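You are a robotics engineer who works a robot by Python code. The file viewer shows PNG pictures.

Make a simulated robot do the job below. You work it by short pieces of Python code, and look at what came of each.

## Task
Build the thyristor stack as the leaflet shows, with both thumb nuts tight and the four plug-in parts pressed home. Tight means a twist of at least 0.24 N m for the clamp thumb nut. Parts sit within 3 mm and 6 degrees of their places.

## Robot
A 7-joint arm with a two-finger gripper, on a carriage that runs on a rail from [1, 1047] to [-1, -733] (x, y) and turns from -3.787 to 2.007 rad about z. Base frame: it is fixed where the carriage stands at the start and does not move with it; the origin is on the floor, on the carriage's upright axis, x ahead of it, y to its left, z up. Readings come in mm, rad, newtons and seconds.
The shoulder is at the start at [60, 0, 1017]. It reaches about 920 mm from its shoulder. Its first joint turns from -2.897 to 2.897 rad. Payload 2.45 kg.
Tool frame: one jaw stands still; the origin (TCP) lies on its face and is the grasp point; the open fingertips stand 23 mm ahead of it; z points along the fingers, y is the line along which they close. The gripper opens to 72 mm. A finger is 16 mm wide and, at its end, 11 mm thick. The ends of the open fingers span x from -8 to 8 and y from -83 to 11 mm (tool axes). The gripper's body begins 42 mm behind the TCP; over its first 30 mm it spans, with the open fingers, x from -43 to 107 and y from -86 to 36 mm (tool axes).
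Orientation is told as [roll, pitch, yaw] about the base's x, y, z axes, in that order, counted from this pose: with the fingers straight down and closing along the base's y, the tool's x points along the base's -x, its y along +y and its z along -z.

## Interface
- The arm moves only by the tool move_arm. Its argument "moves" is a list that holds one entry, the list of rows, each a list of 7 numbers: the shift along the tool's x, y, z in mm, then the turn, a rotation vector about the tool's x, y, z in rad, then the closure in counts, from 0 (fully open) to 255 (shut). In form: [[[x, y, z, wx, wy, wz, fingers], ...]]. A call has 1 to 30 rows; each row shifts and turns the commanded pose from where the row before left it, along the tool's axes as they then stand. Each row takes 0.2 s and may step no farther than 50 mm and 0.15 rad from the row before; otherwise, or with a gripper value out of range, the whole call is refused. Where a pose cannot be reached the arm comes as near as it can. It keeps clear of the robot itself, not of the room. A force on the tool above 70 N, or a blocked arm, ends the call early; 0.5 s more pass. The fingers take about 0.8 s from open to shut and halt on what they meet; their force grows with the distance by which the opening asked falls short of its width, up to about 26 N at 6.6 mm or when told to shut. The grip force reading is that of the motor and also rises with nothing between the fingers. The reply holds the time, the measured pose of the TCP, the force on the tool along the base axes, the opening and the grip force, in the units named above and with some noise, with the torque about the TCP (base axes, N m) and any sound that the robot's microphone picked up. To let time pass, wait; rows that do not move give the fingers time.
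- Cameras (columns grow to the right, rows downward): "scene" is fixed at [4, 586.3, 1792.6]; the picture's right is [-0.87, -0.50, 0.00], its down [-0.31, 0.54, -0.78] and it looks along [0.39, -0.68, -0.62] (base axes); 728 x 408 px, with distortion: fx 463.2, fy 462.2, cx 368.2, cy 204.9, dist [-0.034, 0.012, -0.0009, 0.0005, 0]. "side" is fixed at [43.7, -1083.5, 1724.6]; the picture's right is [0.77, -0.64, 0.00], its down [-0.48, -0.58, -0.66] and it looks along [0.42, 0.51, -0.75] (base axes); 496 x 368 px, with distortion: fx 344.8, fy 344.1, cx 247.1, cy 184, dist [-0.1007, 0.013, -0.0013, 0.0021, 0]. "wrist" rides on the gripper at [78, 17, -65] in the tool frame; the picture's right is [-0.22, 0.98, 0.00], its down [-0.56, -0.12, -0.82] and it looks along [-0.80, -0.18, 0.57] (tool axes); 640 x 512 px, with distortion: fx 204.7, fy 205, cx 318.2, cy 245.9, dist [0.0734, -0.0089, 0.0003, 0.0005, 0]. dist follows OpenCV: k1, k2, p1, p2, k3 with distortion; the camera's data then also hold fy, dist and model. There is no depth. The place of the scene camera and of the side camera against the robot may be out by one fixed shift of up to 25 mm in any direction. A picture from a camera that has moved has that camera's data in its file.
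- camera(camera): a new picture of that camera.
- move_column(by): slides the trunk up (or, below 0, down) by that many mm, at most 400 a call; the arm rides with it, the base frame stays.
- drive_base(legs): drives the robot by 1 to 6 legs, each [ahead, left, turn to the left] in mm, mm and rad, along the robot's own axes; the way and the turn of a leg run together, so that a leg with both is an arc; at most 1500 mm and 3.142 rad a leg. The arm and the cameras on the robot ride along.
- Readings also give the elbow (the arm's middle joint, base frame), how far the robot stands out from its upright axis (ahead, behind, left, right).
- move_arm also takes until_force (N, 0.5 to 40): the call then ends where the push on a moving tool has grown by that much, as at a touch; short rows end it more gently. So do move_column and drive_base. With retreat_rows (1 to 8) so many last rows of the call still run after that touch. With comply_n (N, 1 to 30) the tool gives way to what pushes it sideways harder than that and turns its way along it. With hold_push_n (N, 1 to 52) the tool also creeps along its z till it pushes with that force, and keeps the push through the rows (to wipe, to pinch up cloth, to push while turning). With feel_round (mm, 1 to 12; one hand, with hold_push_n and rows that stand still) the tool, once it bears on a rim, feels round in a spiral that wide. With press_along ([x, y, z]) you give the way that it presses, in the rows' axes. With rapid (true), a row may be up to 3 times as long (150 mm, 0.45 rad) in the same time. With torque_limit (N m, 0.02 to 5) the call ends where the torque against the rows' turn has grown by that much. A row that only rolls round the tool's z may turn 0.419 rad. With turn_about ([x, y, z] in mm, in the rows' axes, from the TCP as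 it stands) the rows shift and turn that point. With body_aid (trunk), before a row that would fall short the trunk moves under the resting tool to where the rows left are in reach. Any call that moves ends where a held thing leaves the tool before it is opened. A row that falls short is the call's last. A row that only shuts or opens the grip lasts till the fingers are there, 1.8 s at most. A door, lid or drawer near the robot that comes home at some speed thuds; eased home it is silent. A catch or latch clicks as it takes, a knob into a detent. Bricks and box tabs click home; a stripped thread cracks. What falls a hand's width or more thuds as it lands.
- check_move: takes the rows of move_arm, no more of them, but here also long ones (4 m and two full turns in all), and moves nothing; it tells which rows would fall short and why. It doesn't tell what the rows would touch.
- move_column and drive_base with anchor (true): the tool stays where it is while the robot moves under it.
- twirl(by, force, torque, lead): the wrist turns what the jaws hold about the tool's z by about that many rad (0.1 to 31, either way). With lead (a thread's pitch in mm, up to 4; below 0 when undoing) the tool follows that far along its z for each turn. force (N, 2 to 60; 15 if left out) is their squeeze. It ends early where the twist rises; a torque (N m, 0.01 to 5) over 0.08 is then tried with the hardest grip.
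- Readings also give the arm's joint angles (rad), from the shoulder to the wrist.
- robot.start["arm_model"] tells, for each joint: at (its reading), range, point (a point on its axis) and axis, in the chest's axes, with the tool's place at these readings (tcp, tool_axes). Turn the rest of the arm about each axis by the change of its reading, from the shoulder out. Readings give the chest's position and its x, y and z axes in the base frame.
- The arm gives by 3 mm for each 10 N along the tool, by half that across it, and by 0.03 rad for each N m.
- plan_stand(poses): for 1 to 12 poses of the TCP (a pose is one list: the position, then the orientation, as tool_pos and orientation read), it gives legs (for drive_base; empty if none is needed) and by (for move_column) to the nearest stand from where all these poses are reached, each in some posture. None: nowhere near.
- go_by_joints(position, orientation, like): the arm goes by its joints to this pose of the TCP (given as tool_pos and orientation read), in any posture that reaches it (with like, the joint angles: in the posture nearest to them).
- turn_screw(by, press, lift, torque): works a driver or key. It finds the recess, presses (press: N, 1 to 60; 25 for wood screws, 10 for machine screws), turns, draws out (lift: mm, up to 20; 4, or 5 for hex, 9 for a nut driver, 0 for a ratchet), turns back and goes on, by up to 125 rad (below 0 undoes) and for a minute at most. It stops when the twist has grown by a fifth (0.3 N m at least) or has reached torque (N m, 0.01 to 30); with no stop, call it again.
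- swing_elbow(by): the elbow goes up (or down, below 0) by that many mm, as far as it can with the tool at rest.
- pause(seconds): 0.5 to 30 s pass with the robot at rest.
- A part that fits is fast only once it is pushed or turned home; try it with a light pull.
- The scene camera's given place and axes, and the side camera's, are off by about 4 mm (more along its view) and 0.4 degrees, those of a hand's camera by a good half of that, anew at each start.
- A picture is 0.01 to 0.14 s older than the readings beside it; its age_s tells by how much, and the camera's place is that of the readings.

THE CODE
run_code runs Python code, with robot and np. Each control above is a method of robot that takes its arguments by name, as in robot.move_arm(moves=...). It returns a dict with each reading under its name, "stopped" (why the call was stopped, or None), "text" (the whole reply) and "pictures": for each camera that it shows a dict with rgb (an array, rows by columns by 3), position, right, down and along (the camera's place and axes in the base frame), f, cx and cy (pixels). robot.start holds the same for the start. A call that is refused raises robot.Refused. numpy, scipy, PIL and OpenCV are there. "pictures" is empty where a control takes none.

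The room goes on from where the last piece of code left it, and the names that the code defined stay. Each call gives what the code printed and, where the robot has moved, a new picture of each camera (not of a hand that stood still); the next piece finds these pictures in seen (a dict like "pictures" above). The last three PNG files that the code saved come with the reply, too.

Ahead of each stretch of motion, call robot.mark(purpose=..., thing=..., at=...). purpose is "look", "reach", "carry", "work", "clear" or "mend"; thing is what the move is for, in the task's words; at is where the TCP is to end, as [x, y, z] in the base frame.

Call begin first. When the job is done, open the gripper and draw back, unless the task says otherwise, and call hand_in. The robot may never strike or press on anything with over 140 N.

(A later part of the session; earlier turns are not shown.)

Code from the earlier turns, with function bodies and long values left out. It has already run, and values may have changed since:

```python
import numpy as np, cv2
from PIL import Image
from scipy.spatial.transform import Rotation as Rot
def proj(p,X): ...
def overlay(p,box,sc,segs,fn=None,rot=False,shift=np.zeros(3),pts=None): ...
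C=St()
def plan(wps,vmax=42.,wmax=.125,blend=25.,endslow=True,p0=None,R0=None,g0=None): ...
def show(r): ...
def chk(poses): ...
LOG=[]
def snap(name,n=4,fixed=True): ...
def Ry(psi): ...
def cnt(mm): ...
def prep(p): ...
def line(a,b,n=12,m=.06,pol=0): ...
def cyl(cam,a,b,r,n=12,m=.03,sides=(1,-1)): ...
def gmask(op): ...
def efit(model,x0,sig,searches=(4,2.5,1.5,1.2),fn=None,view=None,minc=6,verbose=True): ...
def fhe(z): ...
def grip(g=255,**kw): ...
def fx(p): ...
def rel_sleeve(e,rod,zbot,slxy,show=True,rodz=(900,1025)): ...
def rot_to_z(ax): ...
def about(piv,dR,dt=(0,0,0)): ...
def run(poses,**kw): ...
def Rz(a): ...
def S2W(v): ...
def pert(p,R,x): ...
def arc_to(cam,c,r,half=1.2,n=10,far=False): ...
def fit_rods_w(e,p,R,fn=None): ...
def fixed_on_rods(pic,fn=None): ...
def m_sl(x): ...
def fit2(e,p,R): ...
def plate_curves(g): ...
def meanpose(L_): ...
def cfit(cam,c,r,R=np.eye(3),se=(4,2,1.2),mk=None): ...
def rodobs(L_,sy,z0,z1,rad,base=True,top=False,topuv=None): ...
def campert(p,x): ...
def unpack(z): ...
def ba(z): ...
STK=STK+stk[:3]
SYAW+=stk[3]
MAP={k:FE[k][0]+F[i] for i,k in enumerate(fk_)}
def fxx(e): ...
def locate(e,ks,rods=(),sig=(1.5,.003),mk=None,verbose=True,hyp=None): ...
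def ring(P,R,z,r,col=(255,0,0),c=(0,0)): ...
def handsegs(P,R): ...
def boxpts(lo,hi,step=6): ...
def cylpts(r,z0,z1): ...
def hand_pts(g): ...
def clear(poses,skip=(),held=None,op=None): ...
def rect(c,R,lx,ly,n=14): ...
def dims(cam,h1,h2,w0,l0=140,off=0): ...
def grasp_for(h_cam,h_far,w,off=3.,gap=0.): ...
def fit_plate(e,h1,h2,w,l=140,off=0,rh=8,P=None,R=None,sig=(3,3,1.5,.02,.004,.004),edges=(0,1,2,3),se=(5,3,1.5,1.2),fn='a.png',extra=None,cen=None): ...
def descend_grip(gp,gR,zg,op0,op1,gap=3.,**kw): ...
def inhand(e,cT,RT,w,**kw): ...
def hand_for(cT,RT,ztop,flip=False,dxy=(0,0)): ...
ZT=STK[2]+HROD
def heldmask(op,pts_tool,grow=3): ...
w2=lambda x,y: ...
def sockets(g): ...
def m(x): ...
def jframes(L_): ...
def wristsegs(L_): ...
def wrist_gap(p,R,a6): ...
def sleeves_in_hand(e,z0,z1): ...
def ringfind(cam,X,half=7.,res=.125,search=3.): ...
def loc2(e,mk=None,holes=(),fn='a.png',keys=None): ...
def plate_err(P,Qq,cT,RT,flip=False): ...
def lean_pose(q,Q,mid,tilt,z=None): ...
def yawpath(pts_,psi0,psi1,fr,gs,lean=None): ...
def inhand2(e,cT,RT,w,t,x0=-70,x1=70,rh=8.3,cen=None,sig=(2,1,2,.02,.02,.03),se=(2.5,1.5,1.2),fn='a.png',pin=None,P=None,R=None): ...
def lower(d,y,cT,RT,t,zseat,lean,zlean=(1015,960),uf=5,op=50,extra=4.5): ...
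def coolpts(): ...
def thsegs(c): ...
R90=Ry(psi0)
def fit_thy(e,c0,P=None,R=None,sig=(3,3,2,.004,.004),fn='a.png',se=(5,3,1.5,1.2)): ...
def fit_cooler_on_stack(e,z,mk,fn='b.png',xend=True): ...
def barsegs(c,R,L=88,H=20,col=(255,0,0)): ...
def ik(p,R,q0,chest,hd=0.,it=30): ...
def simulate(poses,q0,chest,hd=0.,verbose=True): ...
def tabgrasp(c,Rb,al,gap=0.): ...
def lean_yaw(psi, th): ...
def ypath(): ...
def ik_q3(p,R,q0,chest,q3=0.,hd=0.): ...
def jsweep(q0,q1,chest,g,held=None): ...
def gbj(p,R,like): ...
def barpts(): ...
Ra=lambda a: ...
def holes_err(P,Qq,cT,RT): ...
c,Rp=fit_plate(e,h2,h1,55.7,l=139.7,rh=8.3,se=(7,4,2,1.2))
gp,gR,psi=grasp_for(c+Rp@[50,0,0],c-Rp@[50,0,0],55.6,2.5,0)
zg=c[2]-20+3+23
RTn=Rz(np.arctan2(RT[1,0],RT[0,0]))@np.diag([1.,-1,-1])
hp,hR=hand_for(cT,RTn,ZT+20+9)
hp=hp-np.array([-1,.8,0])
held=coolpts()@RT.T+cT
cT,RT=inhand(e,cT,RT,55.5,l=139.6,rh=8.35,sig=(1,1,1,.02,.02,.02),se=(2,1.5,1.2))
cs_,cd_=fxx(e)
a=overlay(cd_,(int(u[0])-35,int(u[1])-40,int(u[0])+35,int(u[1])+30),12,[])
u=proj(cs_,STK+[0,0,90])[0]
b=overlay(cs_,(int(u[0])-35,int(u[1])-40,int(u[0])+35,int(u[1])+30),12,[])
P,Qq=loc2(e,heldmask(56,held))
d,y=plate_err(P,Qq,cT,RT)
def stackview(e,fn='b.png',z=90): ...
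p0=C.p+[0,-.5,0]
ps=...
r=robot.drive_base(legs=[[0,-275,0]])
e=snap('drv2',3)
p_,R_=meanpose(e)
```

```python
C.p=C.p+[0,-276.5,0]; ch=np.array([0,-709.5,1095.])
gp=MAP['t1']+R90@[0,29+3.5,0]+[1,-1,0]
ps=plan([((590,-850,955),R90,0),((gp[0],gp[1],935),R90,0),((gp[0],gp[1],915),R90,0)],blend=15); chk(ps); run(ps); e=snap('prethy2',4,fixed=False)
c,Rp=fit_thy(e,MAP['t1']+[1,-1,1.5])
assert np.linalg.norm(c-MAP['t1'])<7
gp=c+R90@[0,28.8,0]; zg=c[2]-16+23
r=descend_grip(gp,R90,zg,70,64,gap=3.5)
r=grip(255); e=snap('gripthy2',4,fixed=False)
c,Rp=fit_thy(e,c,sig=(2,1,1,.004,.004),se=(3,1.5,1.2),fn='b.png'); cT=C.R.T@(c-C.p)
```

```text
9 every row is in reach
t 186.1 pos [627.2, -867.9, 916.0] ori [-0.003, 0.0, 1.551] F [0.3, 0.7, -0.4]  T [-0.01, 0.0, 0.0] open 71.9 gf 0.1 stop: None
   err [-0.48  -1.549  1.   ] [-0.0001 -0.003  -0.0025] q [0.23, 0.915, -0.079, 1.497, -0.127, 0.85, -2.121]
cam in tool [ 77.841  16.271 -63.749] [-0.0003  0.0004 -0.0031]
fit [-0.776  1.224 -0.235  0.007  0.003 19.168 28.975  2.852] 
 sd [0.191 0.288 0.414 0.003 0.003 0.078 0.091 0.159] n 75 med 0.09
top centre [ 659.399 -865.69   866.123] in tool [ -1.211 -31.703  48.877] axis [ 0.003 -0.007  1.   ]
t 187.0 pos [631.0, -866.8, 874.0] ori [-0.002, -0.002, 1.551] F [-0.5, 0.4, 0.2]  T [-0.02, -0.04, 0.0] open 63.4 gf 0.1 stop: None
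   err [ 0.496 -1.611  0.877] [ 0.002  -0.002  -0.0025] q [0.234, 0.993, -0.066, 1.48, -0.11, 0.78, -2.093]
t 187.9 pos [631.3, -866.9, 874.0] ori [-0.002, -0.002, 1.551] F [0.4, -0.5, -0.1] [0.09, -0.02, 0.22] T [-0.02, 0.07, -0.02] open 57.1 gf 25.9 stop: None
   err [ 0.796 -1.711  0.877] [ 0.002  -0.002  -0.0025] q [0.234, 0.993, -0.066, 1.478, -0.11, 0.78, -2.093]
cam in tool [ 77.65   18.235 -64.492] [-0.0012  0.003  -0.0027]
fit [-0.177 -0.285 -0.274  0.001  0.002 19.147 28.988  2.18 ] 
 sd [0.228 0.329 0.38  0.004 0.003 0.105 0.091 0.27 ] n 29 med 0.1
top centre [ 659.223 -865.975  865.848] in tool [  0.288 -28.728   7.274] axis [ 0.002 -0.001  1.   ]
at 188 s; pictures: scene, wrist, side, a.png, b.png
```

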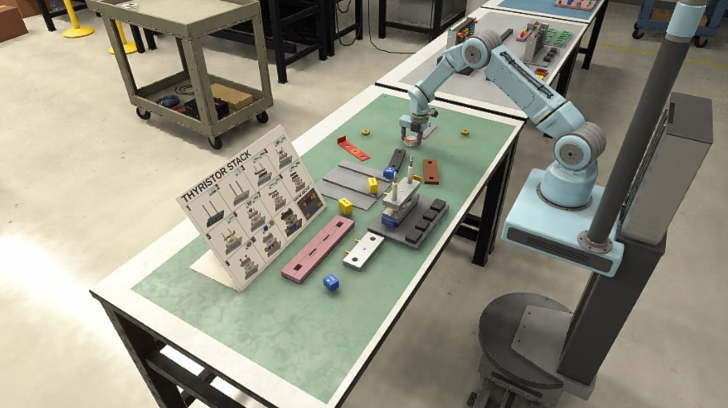

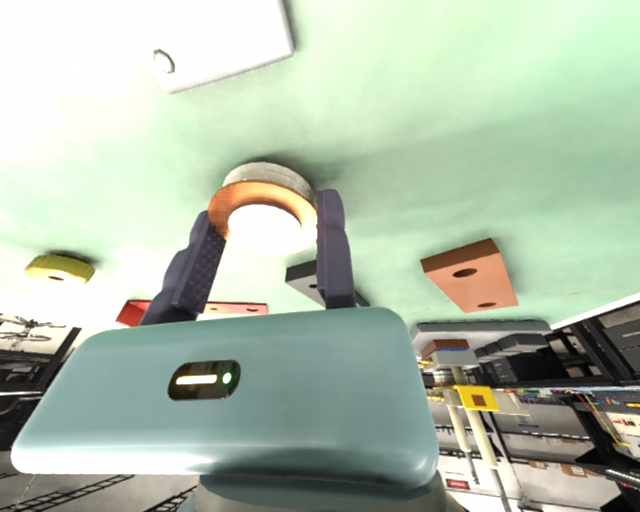

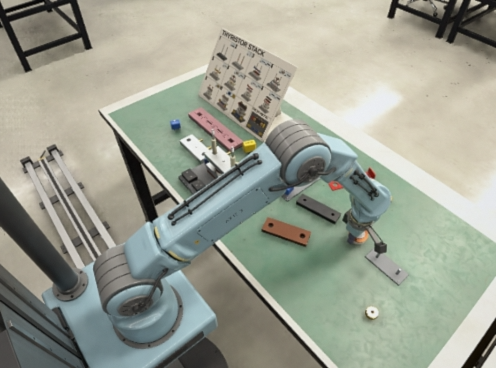

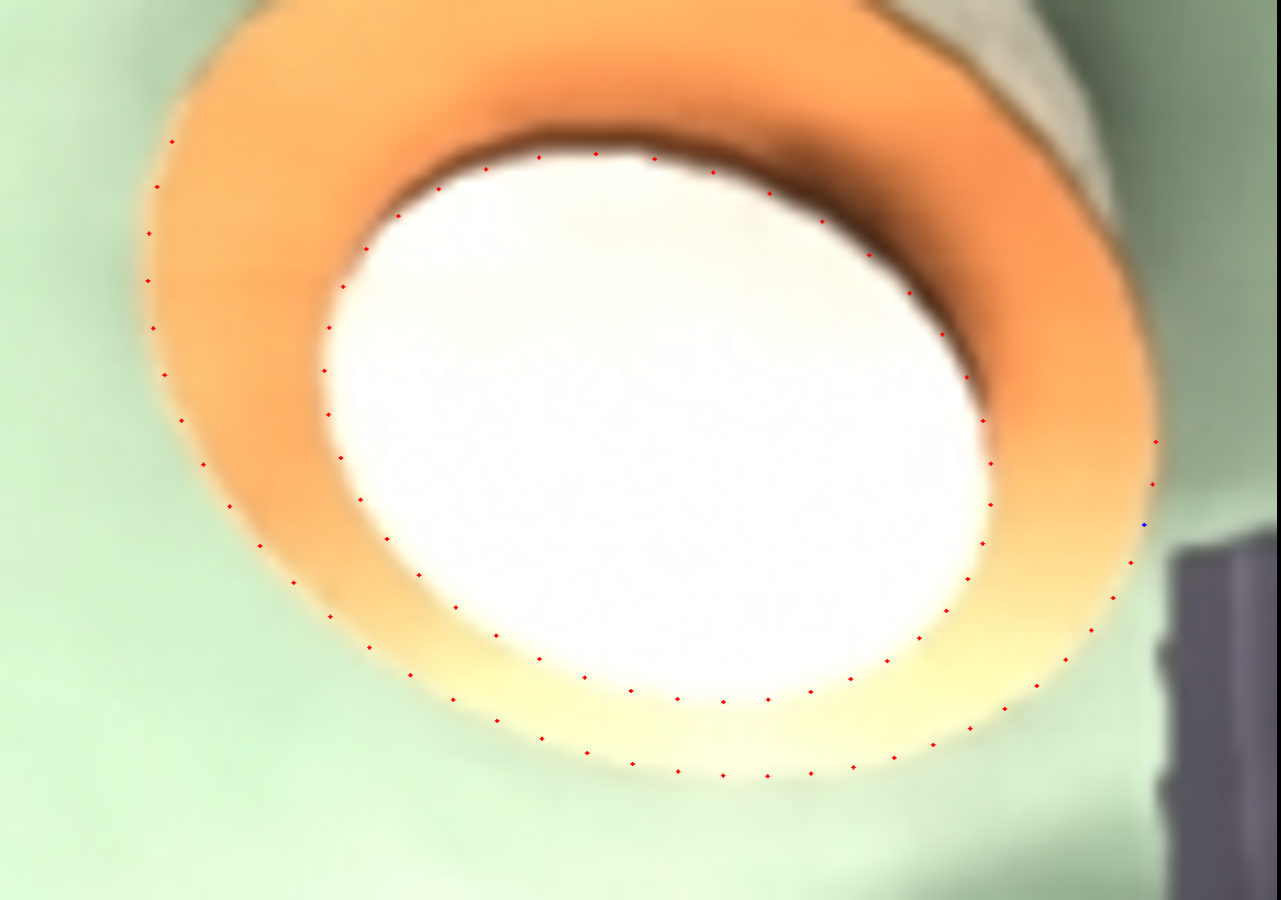

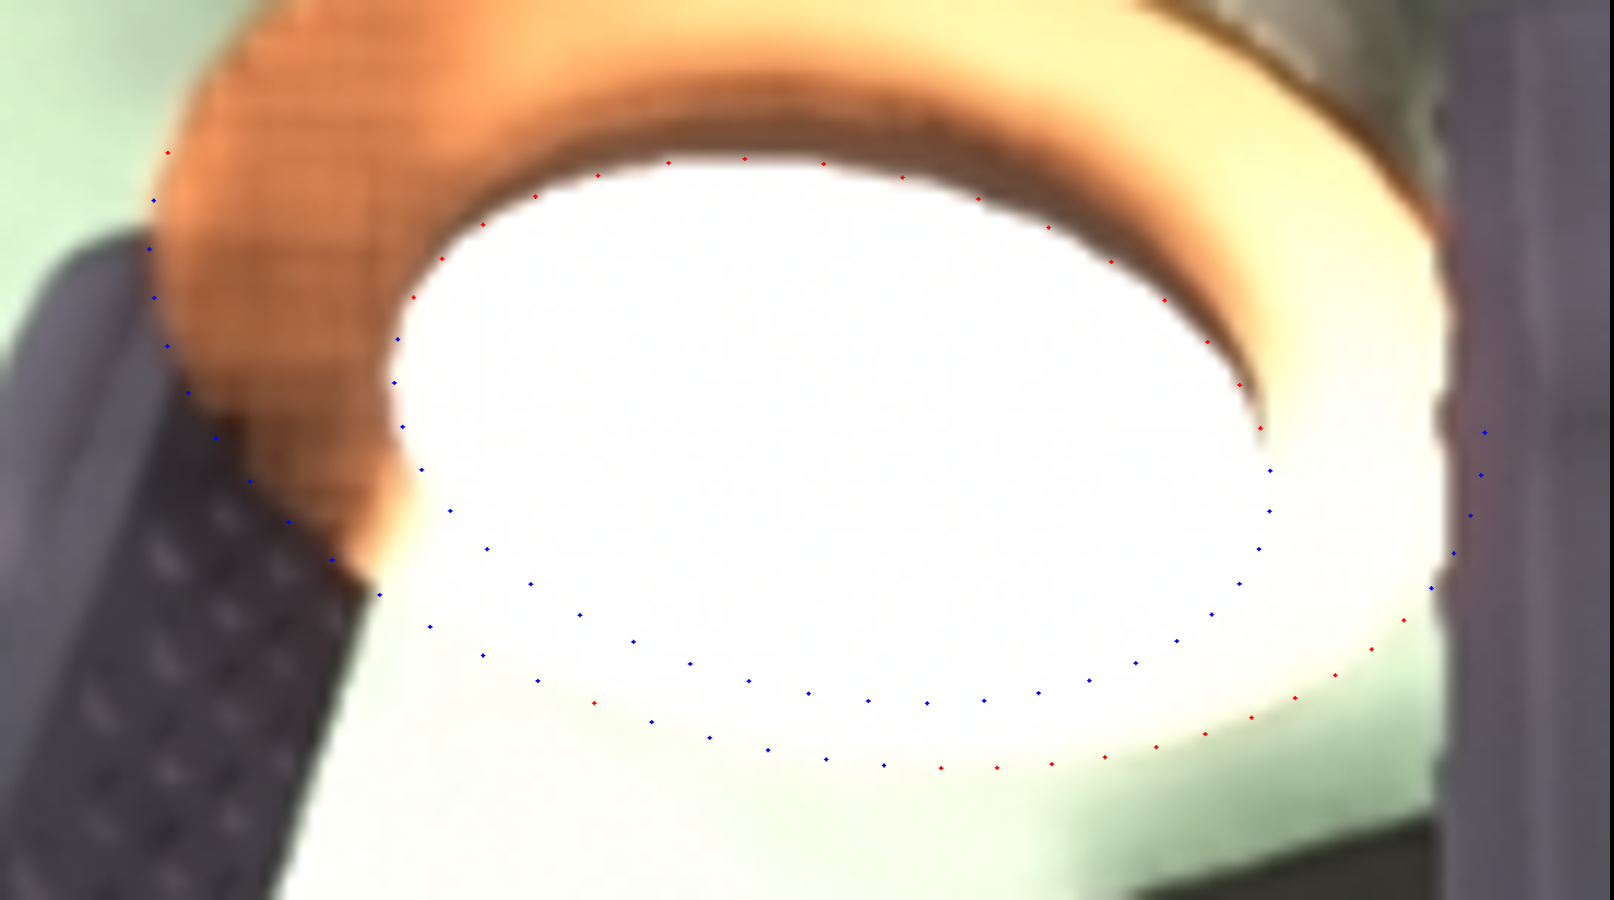

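```python
held=np.vstack([cylpts(29,2,4),cylpts(27,4,26)])+cT
hp=np.r_[STK[:2]+[.6,.3],STK[2]+88+26+9]-R90@cT-np.array([-.8,.3,0]); print(hp)
robot.mark(purpose='carry',thing='second thyristor',at=[float(hp[0]),float(hp[1]),981.5])
p0=C.p.copy()
ps=plan([(p0+[0,0,50],None),((500,-620,1090),R90),((hp[0],hp[1]-25,1106),R90),((hp[0],hp[1],1085),R90),(hp,R90)],blend=16,vmax=40)
clear(ps,held=held,op=58); chk(ps)
run(ps); e=snap('overthy2',4)
P,Qq=loc2(e,heldmask(58,held))
pin=fit_cooler_on_stack(e,88.1,heldmask(58,held))
c,Rp=fit_thy(e,P+Qq@cT,P=P,R=Qq,sig=(1,.3,1,.004,.004),se=(2,1.5,1.2)); print('bottom - pin',c-[0,0,26]-pin,P+Qq@(cT+[0,0,26])-pin)
```

```text
[ 458.925 -441.654  990.431]
clear: [(('held', 'table'), 6.6), (('box', 'rod'), 9.3), (('held', 'rod'), 12.0), (('fixed', 'table'), 16.8), (('moving', 'table'), 16.8)]
18 every row is in reach
t 191.9 pos [459.9, -441.3, 989.2] ori [0.001, 0.0, 1.551] F [0.2, 0.4, -2.3]  T [0.04, 0.07, -0.01] open 57.1 gf 25.8 stop: None
   err [ 0.975  0.354 -1.231] [ 0.      0.001  -0.0025] q [-0.616, 0.595, -0.045, 1.918, -0.143, 0.731, -1.194]
cam in tool [ 78.435  16.216 -65.184] [-0.0017  0.002  -0.0018]
n 7 res px [0.09 0.18 0.02 0.02 0.01 0.03 0.02] sd [0.233 0.194 0.273]
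located [ 458.976 -440.186  989.015] minus cmd [ 0.051  1.469 -1.416] [-0.     0.002 -0.001]
fit [ 0.639 -0.251  0.002 -0.218] 
 sd [0.067 0.019 0.001 0.128] n 45 med 0.13
fit [ 0.06  -0.05   0.437  0.006 -0.005 19.286 28.968  3.262] 
 sd [0.148 0.219 0.205 0.003 0.002 0.071 0.084 0.126] n 56 med 0.12
top centre [ 487.737 -441.051  982.111] in tool [  0.337 -28.788   6.837] axis [-0.005 -0.006  1.   ]
bottom - pin [0.859 1.651 8.072] [0.738 1.692 7.636]
at 192 s; pictures: scene, wrist, side, b.png, a.png
```

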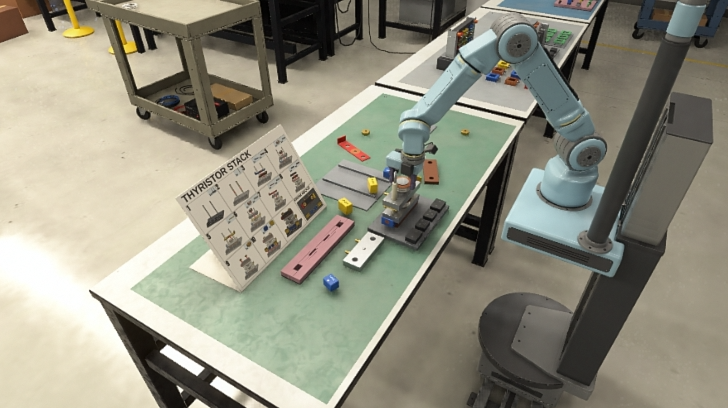

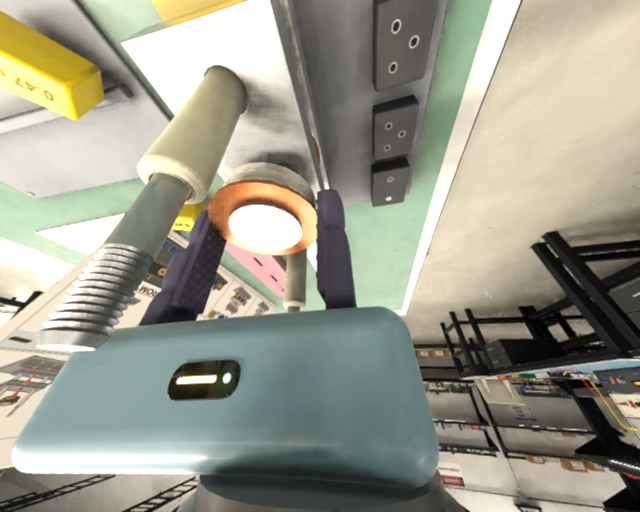

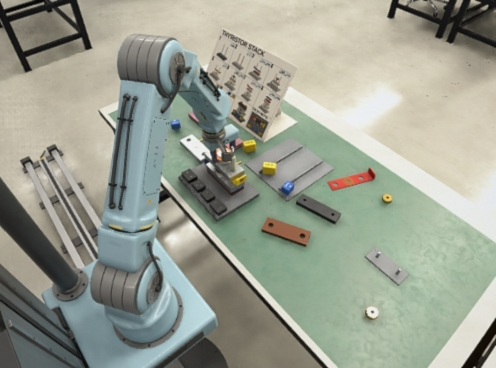

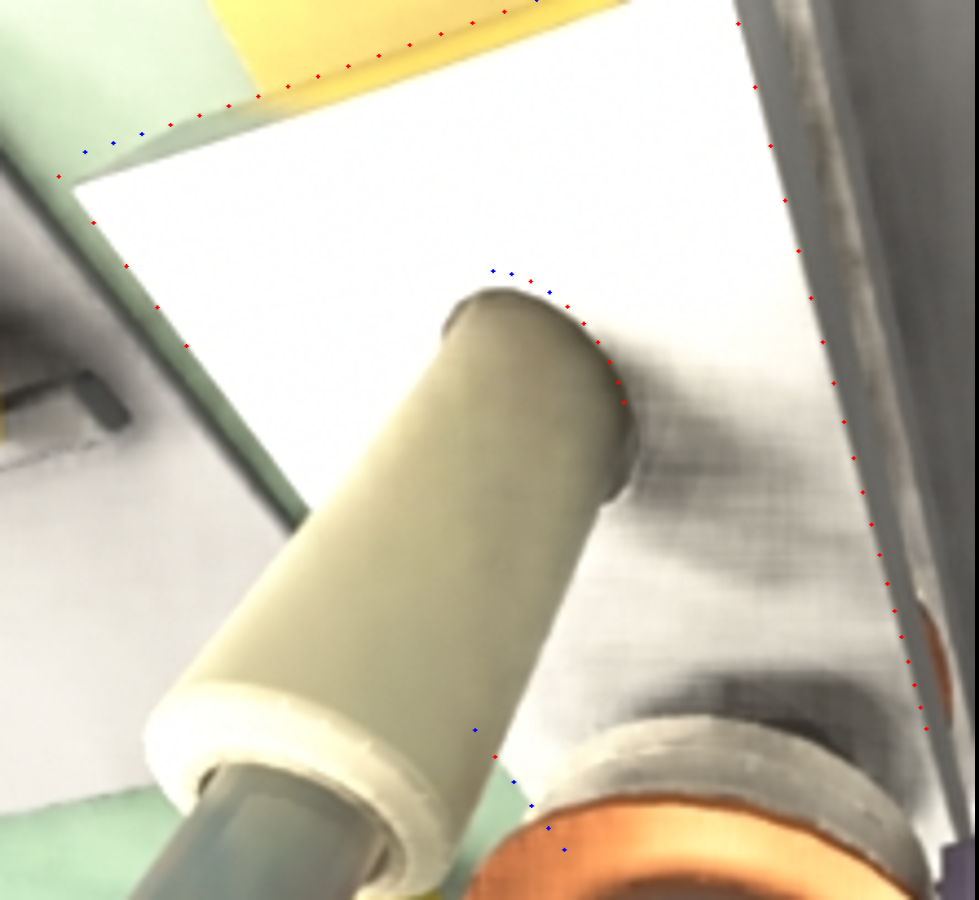

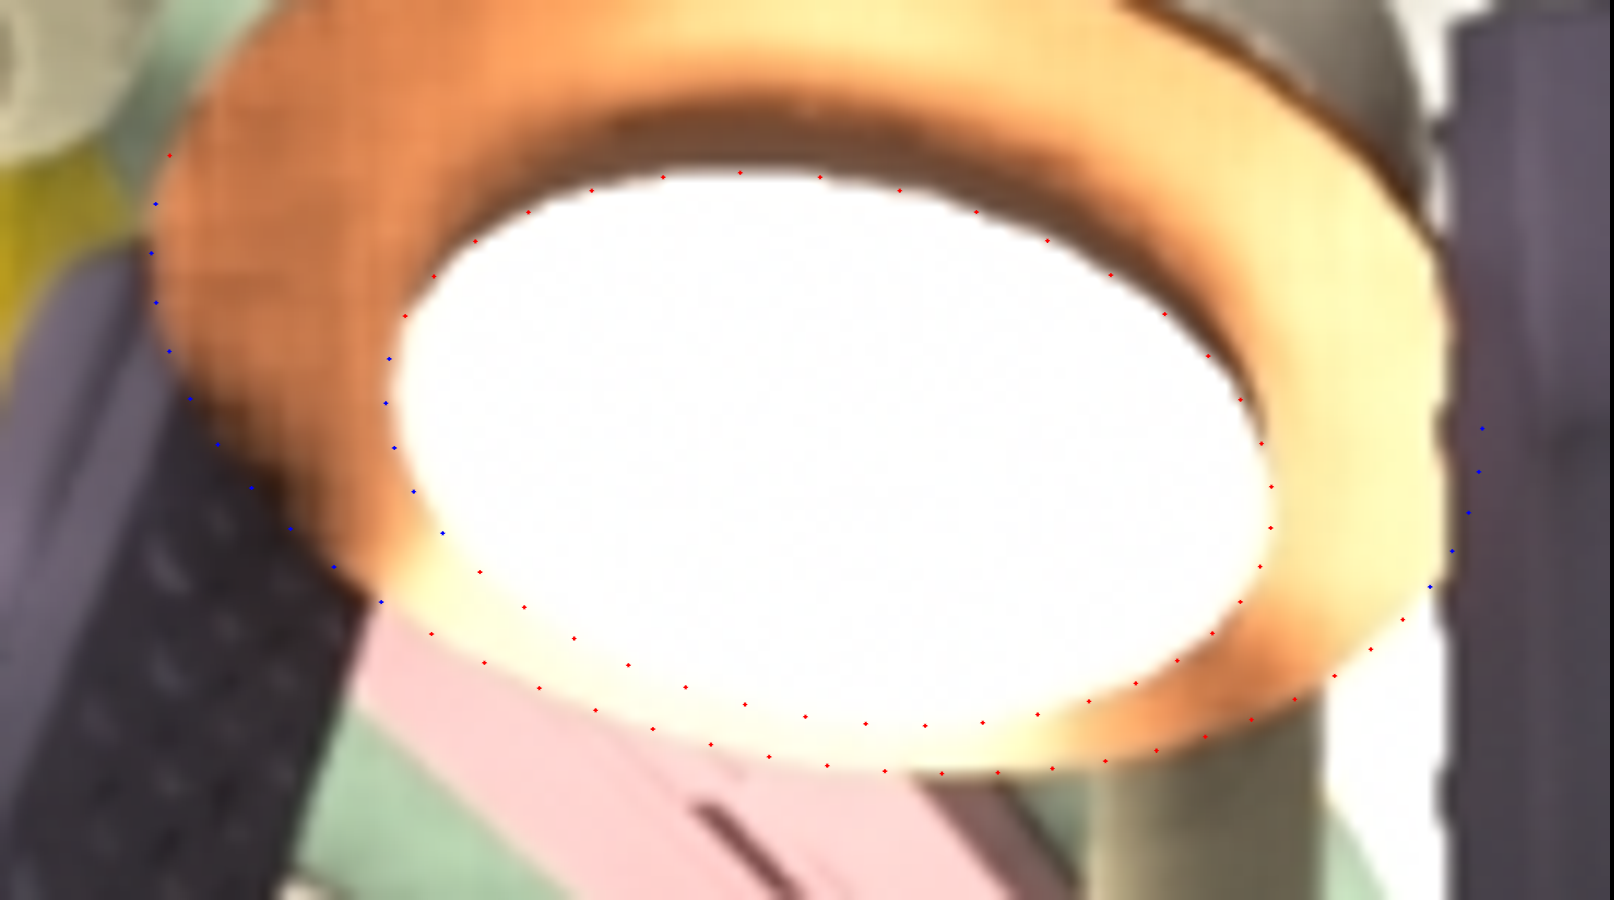

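```python
import inspect
def fit_cooler_on_stack(e,z,mk,fn='b.png',x0=(0,0,0,0),se=(2.5,1.5,1.2)):
    cam=e['cam']; prep(cam)
    def m(x):
        R_=Rz(SYAW+x[2]); c=S2W((x[0],x[1],z+x[3])); W_=lambda a,b:c+R_@[a,b,0]; w2_=27.85; l2=69.9
        return [(cam,[line(W_(-w2_,-l2),W_(-w2_,-5),20),line(W_(-w2_,-l2),W_(w2_,-l2),20),line(W_(w2_,-l2),W_(w2_,-58),5),line(W_(w2_,-22),W_(w2_,0),6),arc_to(cam,W_(0,-50),8.3,.9,10)],mk)]
    x=efit(m,list(x0),[1,1,.01,.25],searches=se,fn=fn); return S2W((x[0],x[1],z+x[3]))
e=LOG[-1]; print(e['name'],cT)
mk=heldmask(57.1,cylpts(29,0,26)+cT)
for y0 in (0.6,1.2,1.8):
    pin=fit_cooler_on_stack(e,88,mk,x0=(.6,y0,0,0),se=(1.5,1.2,1.0)); print(pin, pin-(e['P']+e['Q']@cT))
Image.fromarray(e['w']['rgb']).resize((1280,1024),Image.LANCZOS).save('a.png')
```

```text
overthy2 [  0.288 -28.728   7.274]
fit [ 0.735  0.811 -0.    -0.206] 
 sd [0.078 0.063 0.002 0.124] n 35 med 0.09
[ 486.992 -441.642  947.951] [ -0.685  -0.64  -33.723]
fit [ 0.719  1.139  0.001 -0.29 ] 
 sd [0.054 0.017 0.001 0.117] n 53 med 0.09
[ 486.982 -441.314  947.867] [ -0.694  -0.312 -33.807]
fit [ 0.735  0.817 -0.    -0.203] 
 sd [0.078 0.063 0.002 0.124] n 35 med 0.1
[ 486.993 -441.636  947.954] [ -0.684  -0.634 -33.72 ]
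at 192 s; pictures: b.png, a.png
```

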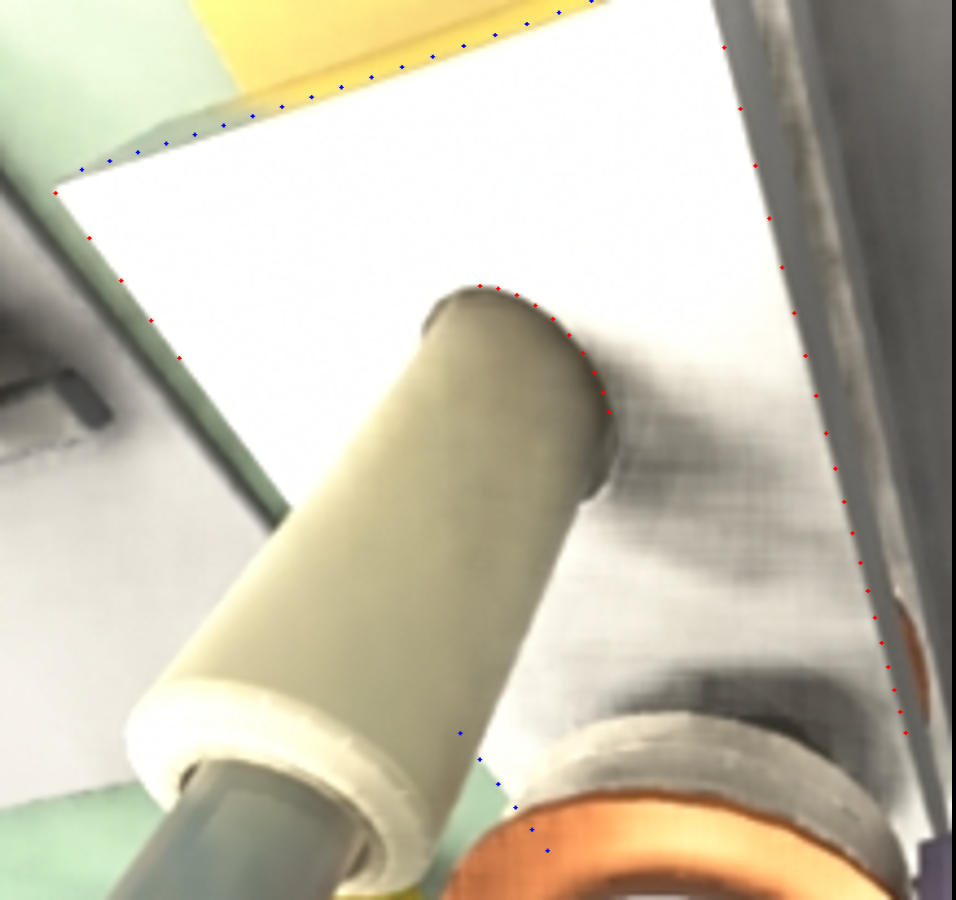

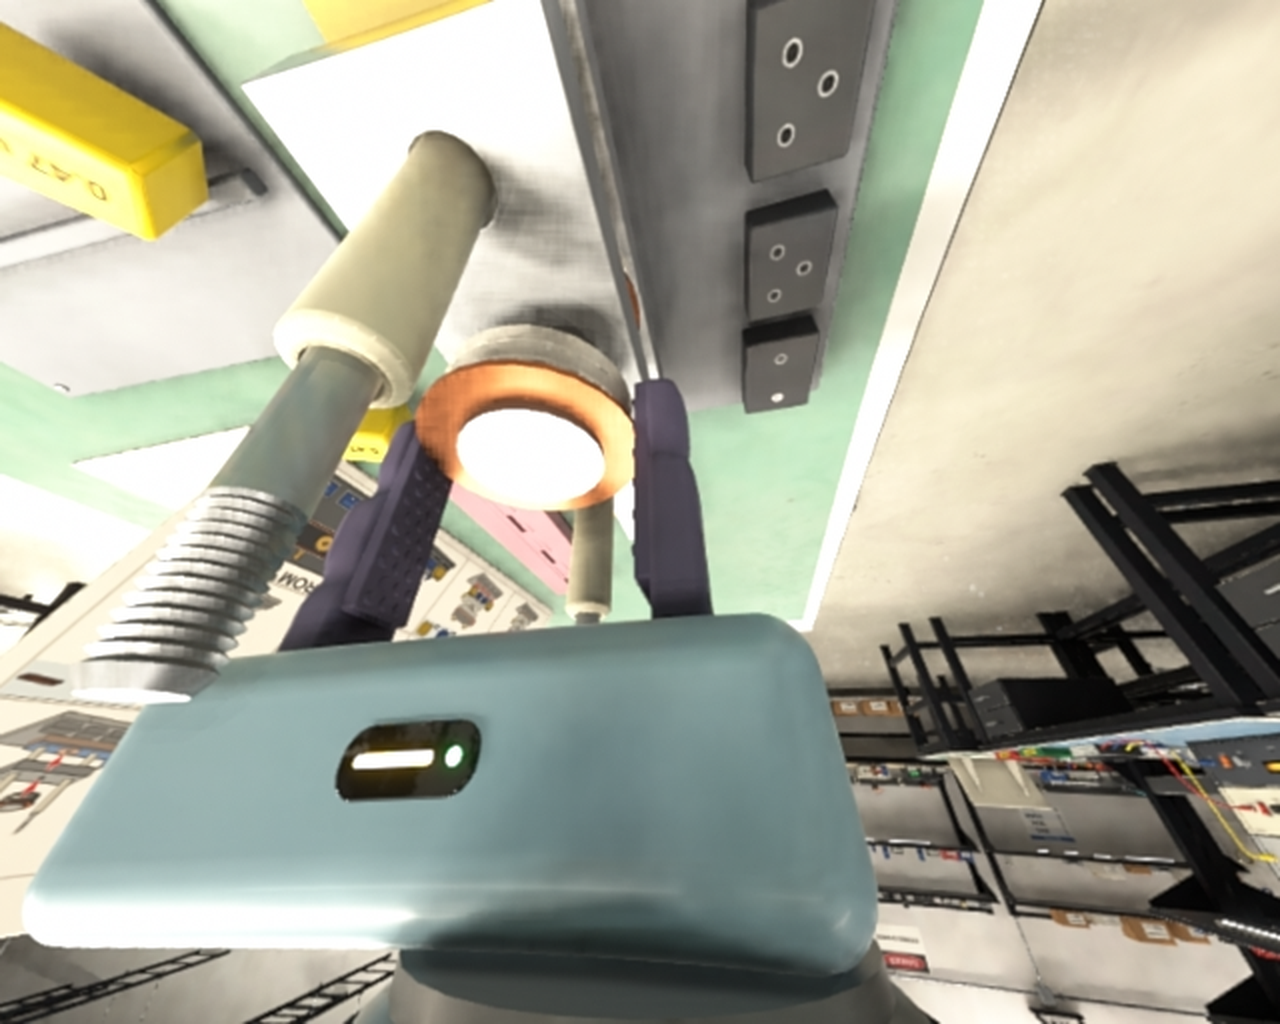

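```python
b=C.p+[-.7,-.4,0]; z0=C.p[2]
robot.mark(purpose='carry',thing='thyristor',at=[b[0],b[1],982.5])
ps=[(np.r_[b[:2],z],C.R.copy(),255) for z in (988.5,986.5,984.5,982.5,980.5,978.5)]
r=run(ps,until_force=6)
e=snap('thy2seat'); mk=heldmask(57.1,cylpts(29,0,26)+cT); P,Qq=loc2(e,mk)
c,Rp=fit_thy(e,P+Qq@cT,P=P,R=Qq,sig=(1,1,1,.01,.01),se=(2,1.5,1.2)); print(c-STK)
```

```text
t 193.9 pos [458.1, -443.1, 980.7] ori [-0.001, -0.001, 1.549] F [-0.1, -0.6, -1.8]  T [0.01, 0.03, -0.02] open 57.1 gf 25.7 stop: stopped in row 6: the force on the tool changed by as much as was asked; the commanded pose now lies on the row's line, as far along as the tool got
   >> ['']
   cmd now [ 458.225 -442.054  980.7  ]
cam in tool [ 76.107  16.179 -64.992] [ 0.0026  0.0011 -0.0058]
n 7 res px [0.05 0.08 0.05 0.06 0.01 0.04 0.03] sd [0.215 0.181 0.272]
located [ 457.891 -441.056  981.017] minus cmd [-0.334  0.998  0.317] [ 0.001 -0.002 -0.   ]
fit [ 0.034 -0.127  0.467  0.015 -0.016 19.176 28.989  3.501] 
 sd [0.191 0.289 0.266 0.004 0.003 0.088 0.09  0.149] n 57 med 0.12
top centre [ 486.658 -441.962  974.268] in tool [  0.414 -28.765   6.807] axis [-0.016 -0.015  1.   ]
[  0.415   0.478 114.111]
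at 194 s; pictures: scene, wrist, side, a.png
```

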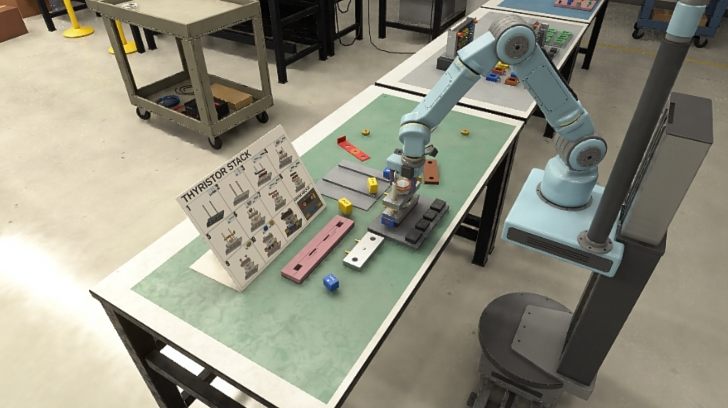

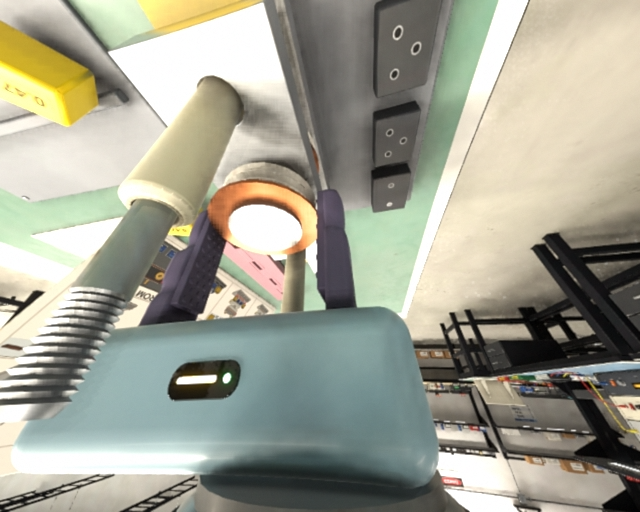

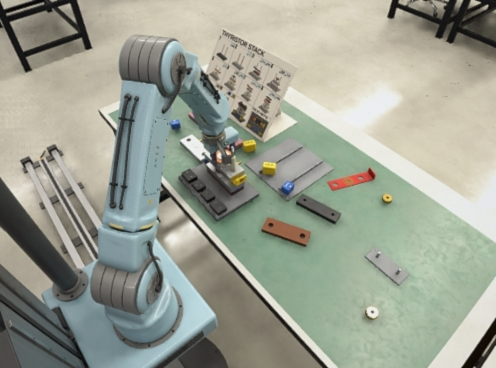

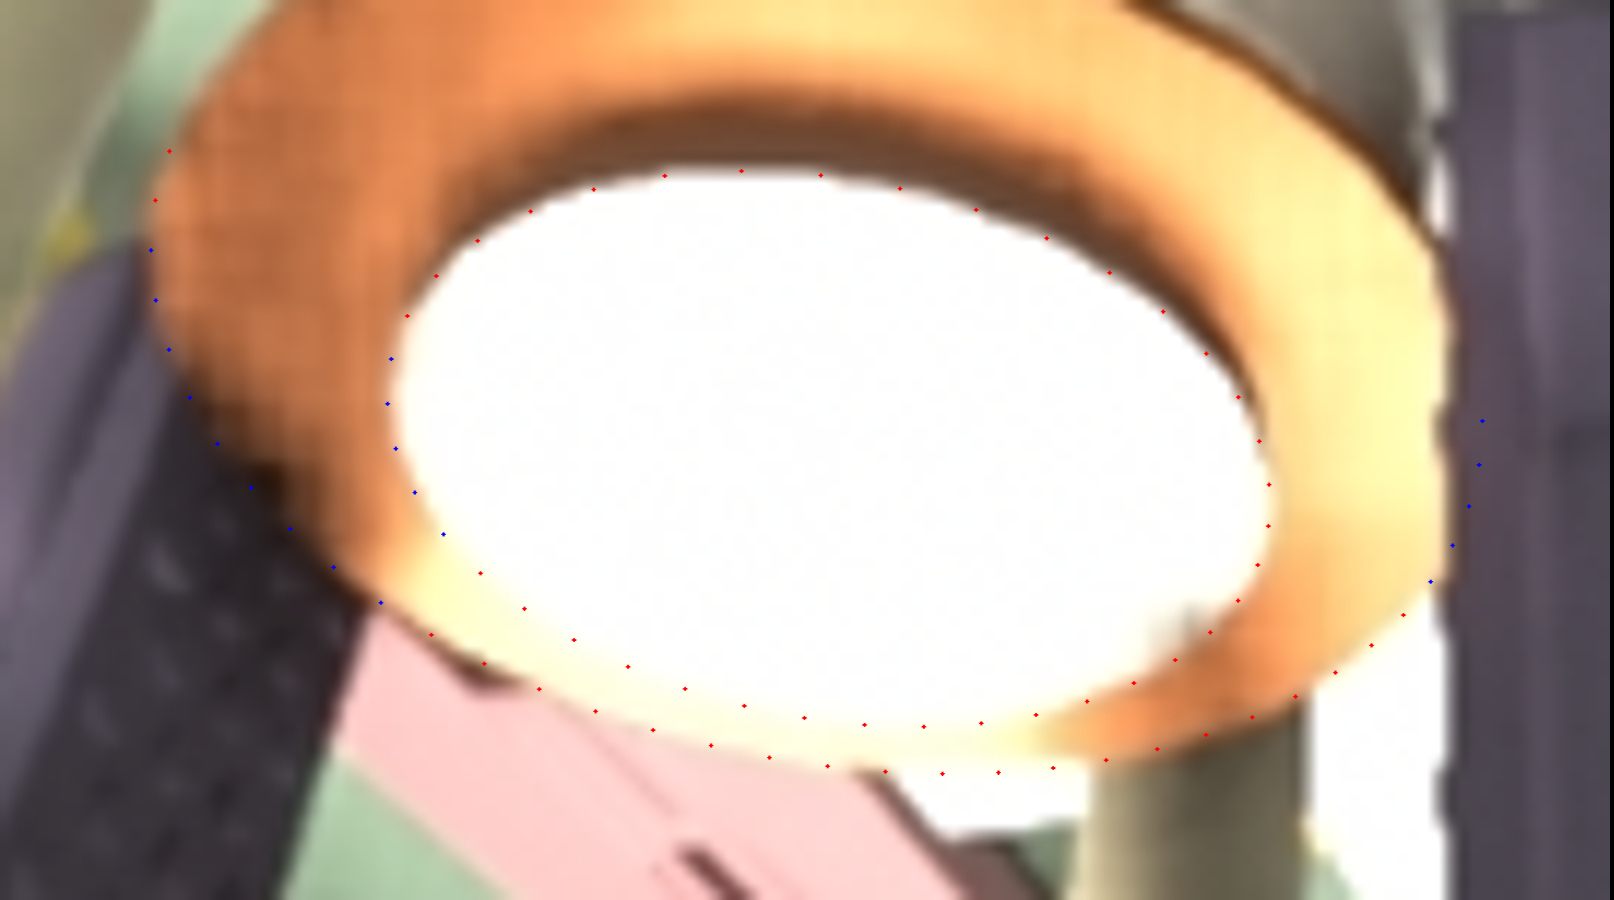

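```python
gp,gR,psi=grasp_for(MAP['c2R'],MAP['c2L'],55.5); print(gp,psi)
pre=np.r_[gp[:2]+gR[:2,1]*3,861+6+50]
p0=C.p+[-2,0,1]
ps=[(C.p.copy(),C.R.copy(),cnt(62)),(C.p+[-1,0,0],C.R.copy(),cnt(65)),(p0,C.R.copy(),cnt(65))]
ps+=plan([(np.r_[p0[:2],1035],None,cnt(65)),([p0[0]+8,-330,1038],None,cnt(67)),(np.r_[pre[0],pre[1]-5,1005],gR,cnt(67)),(pre,gR,cnt(67))],p0=p0,R0=C.R,g0=cnt(65))
clear(ps); simulate(ps,C.last['joint angles'],ch); chk(ps)
print(C.last['chest position'])
```

```text
[ 475.491 -245.955  861.037] 1.5762943736137316
clear: [(('box', 'rod'), 10.1), (('fixed', 'rod'), 20.6), (('flange', 'rod'), 21.4), (('body', 'rod'), 21.5), (('strut', 'rod'), 26.3)]
q end [-0.862  0.974 -0.033  1.347 -0.217  0.958 -1.013] min [-0.862  0.529 -0.051  1.347 -0.263  0.705 -1.202] max [-0.623  0.974 -0.033  1.931 -0.139  1.11  -1.013] err 0.0 arm-rod 67.9 end 94.4
13 every row is in reach
[-0.4, -707.5, 1095.7]
at 194 s; pictures: scene, wrist, side
```

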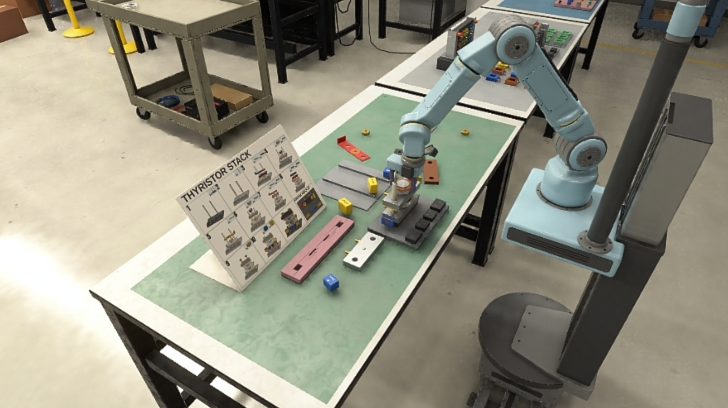

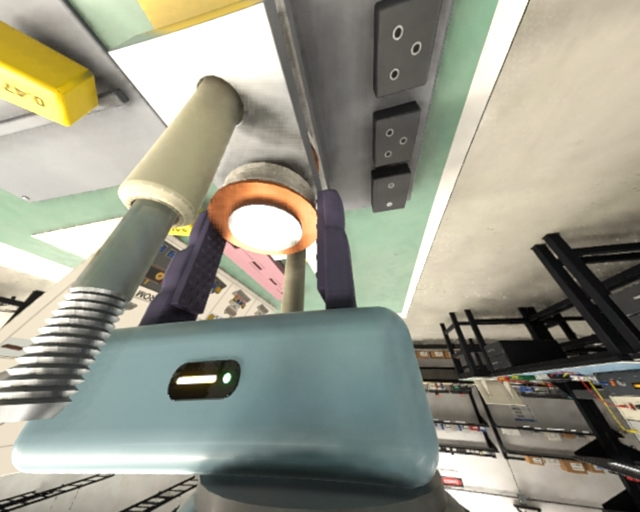

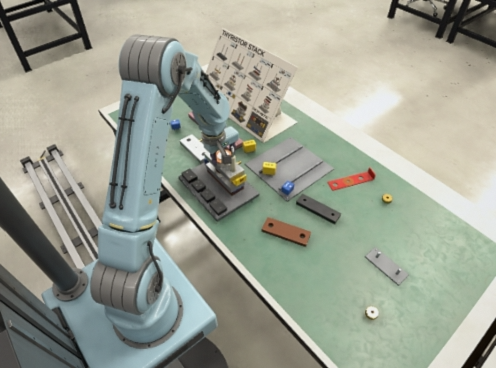

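```python
robot.mark(purpose='clear',thing='thyristor',at=ps[5][0].tolist())
r=run(ps[:3])
robot.mark(purpose='reach',thing='cooler',at=pre.tolist())
r=run(ps[3:])
e=snap('pre_c3')
c,Rp=fit_plate(e,MAP['c2L'],MAP['c2R'],55.5,l=139.6,rh=8.35)
```

```text
t 195.2 pos [456.1, -440.9, 981.0] ori [-0.001, -0.001, 1.549] F [-0.2, -0.2, 0.1]  T [0.0, -0.01, 0.0] open 65.1 gf 0.1 stop: None
   err [-0.125  1.154 -0.7  ] [ 0.001  -0.001  -0.0045] q [-0.618, 0.604, -0.044, 1.934, -0.136, 0.702, -1.182]
t 197.6 pos [472.5, -246.4, 916.8] ori [-0.008, 0.001, 1.577] F [0.6, 0.6, 0.7]  T [0.02, 0.01, -0.01] open 65.6 gf 0.2 stop: None
   err [ 0.009 -0.429 -0.2  ] [-0.001  -0.008   0.0007] q [-0.852, 0.976, -0.026, 1.347, -0.23, 0.951, -1.002]
cam in tool [ 76.566  15.558 -64.65 ] [-0.0012  0.0042 -0.0012]
fit [ 1.809 -0.702  0.371 -0.006  0.001  0.003  0.02 ] 
 sd [0.03  0.05  0.105 0.001 0.003 0.001 0.036] n 120 med 0.11
centre [ 502.532 -244.615  861.408] yaw -1.5717 normal [-0.001 -0.003  1.   ] in tool [ -1.191 -30.048  55.592]
at 198 s; pictures: scene, wrist, side, a.png
```

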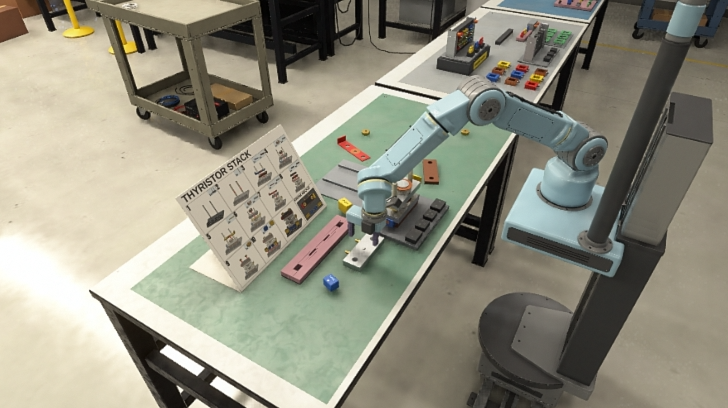

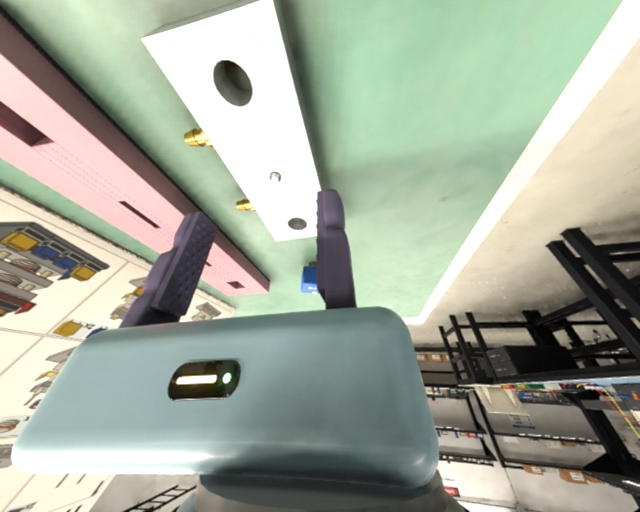

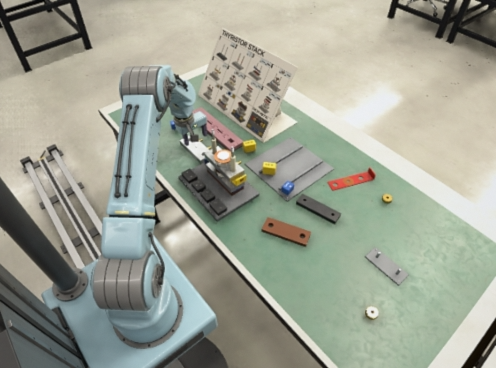

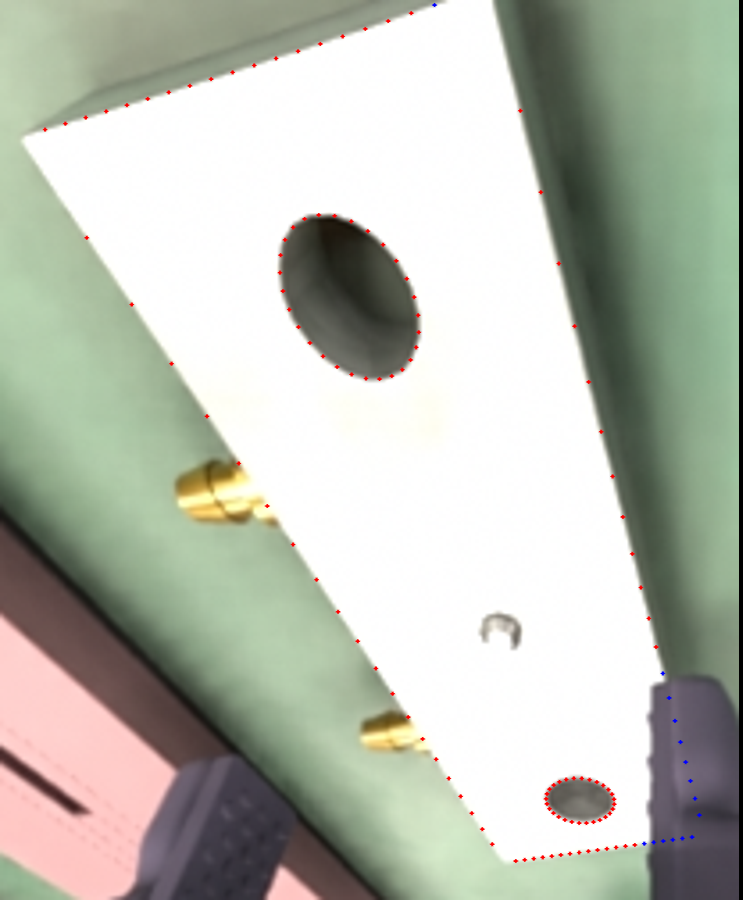

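```python
gp,gR,psi=grasp_for(c+Rp@[50,0,0],c-Rp@[50,0,0],55.5); zg=c[2]+5.8
robot.mark(purpose='reach',thing='cooler',at=[gp[0],gp[1],zg])
r=descend_grip(gp,gR,zg,65,60,gap=3)
r=grip(255)
cT0=C.R.T@(c-C.p); RT0=C.R.T@Rp; print(cT0)
e=snap('c3_held'); cT,RT=inhand(e,cT0,RT0,55.5,l=139.6,rh=8.35,sig=(2,1.5,1.5,.02,.01,.01),se=(3,1.5,1.2)); print(cT,RT)
```

```text
t 199.0 pos [475.5, -245.7, 867.9] ori [-0.007, 0.001, 1.567] F [0.0, 0.0, -0.3]  T [0.0, 0.03, 0.01] open 59.7 gf 0.1 stop: None
   err [0.821 1.889 0.692] [-0.001  -0.007  -0.0029] q [-0.845, 1.059, -0.019, 1.337, -0.211, 0.864, -0.967]
t 200.1 pos [475.6, -248.1, 866.8] ori [-0.007, 0.001, 1.567] F [-0.3, 0.0, 0.6] [0.42, 0.11, 0.15] T [-0.2, -0.07, 0.03] open 55.8 gf 25.7 stop: None
   err [ 0.921 -0.511 -0.408] [-0.001  -0.007  -0.0029] q [-0.843, 1.058, -0.019, 1.342, -0.211, 0.862, -0.967]
[ -3.   -27.85   5.8 ]
cam in tool [ 77.839  18.542 -66.154] [-0.0001  0.0028 -0.0023]
fit [-0.1   -0.09  -0.798  0.001 -0.001  0.002 -0.1  ] 
 sd [0.029 0.052 0.065 0.001 0.002 0.001 0.031] n 112 med 0.1
centre [ 502.442 -244.512  860.61 ] yaw -1.571 normal [ 0.001 -0.005  1.   ] in tool [ -3.102 -27.76    6.597]
[ -3.102 -27.76    6.597] [[ 1.    -0.001  0.005]
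 [-0.001 -1.    -0.001]
 [ 0.005  0.001 -1.   ]]
at 200 s; pictures: scene, wrist, side, a.png
```

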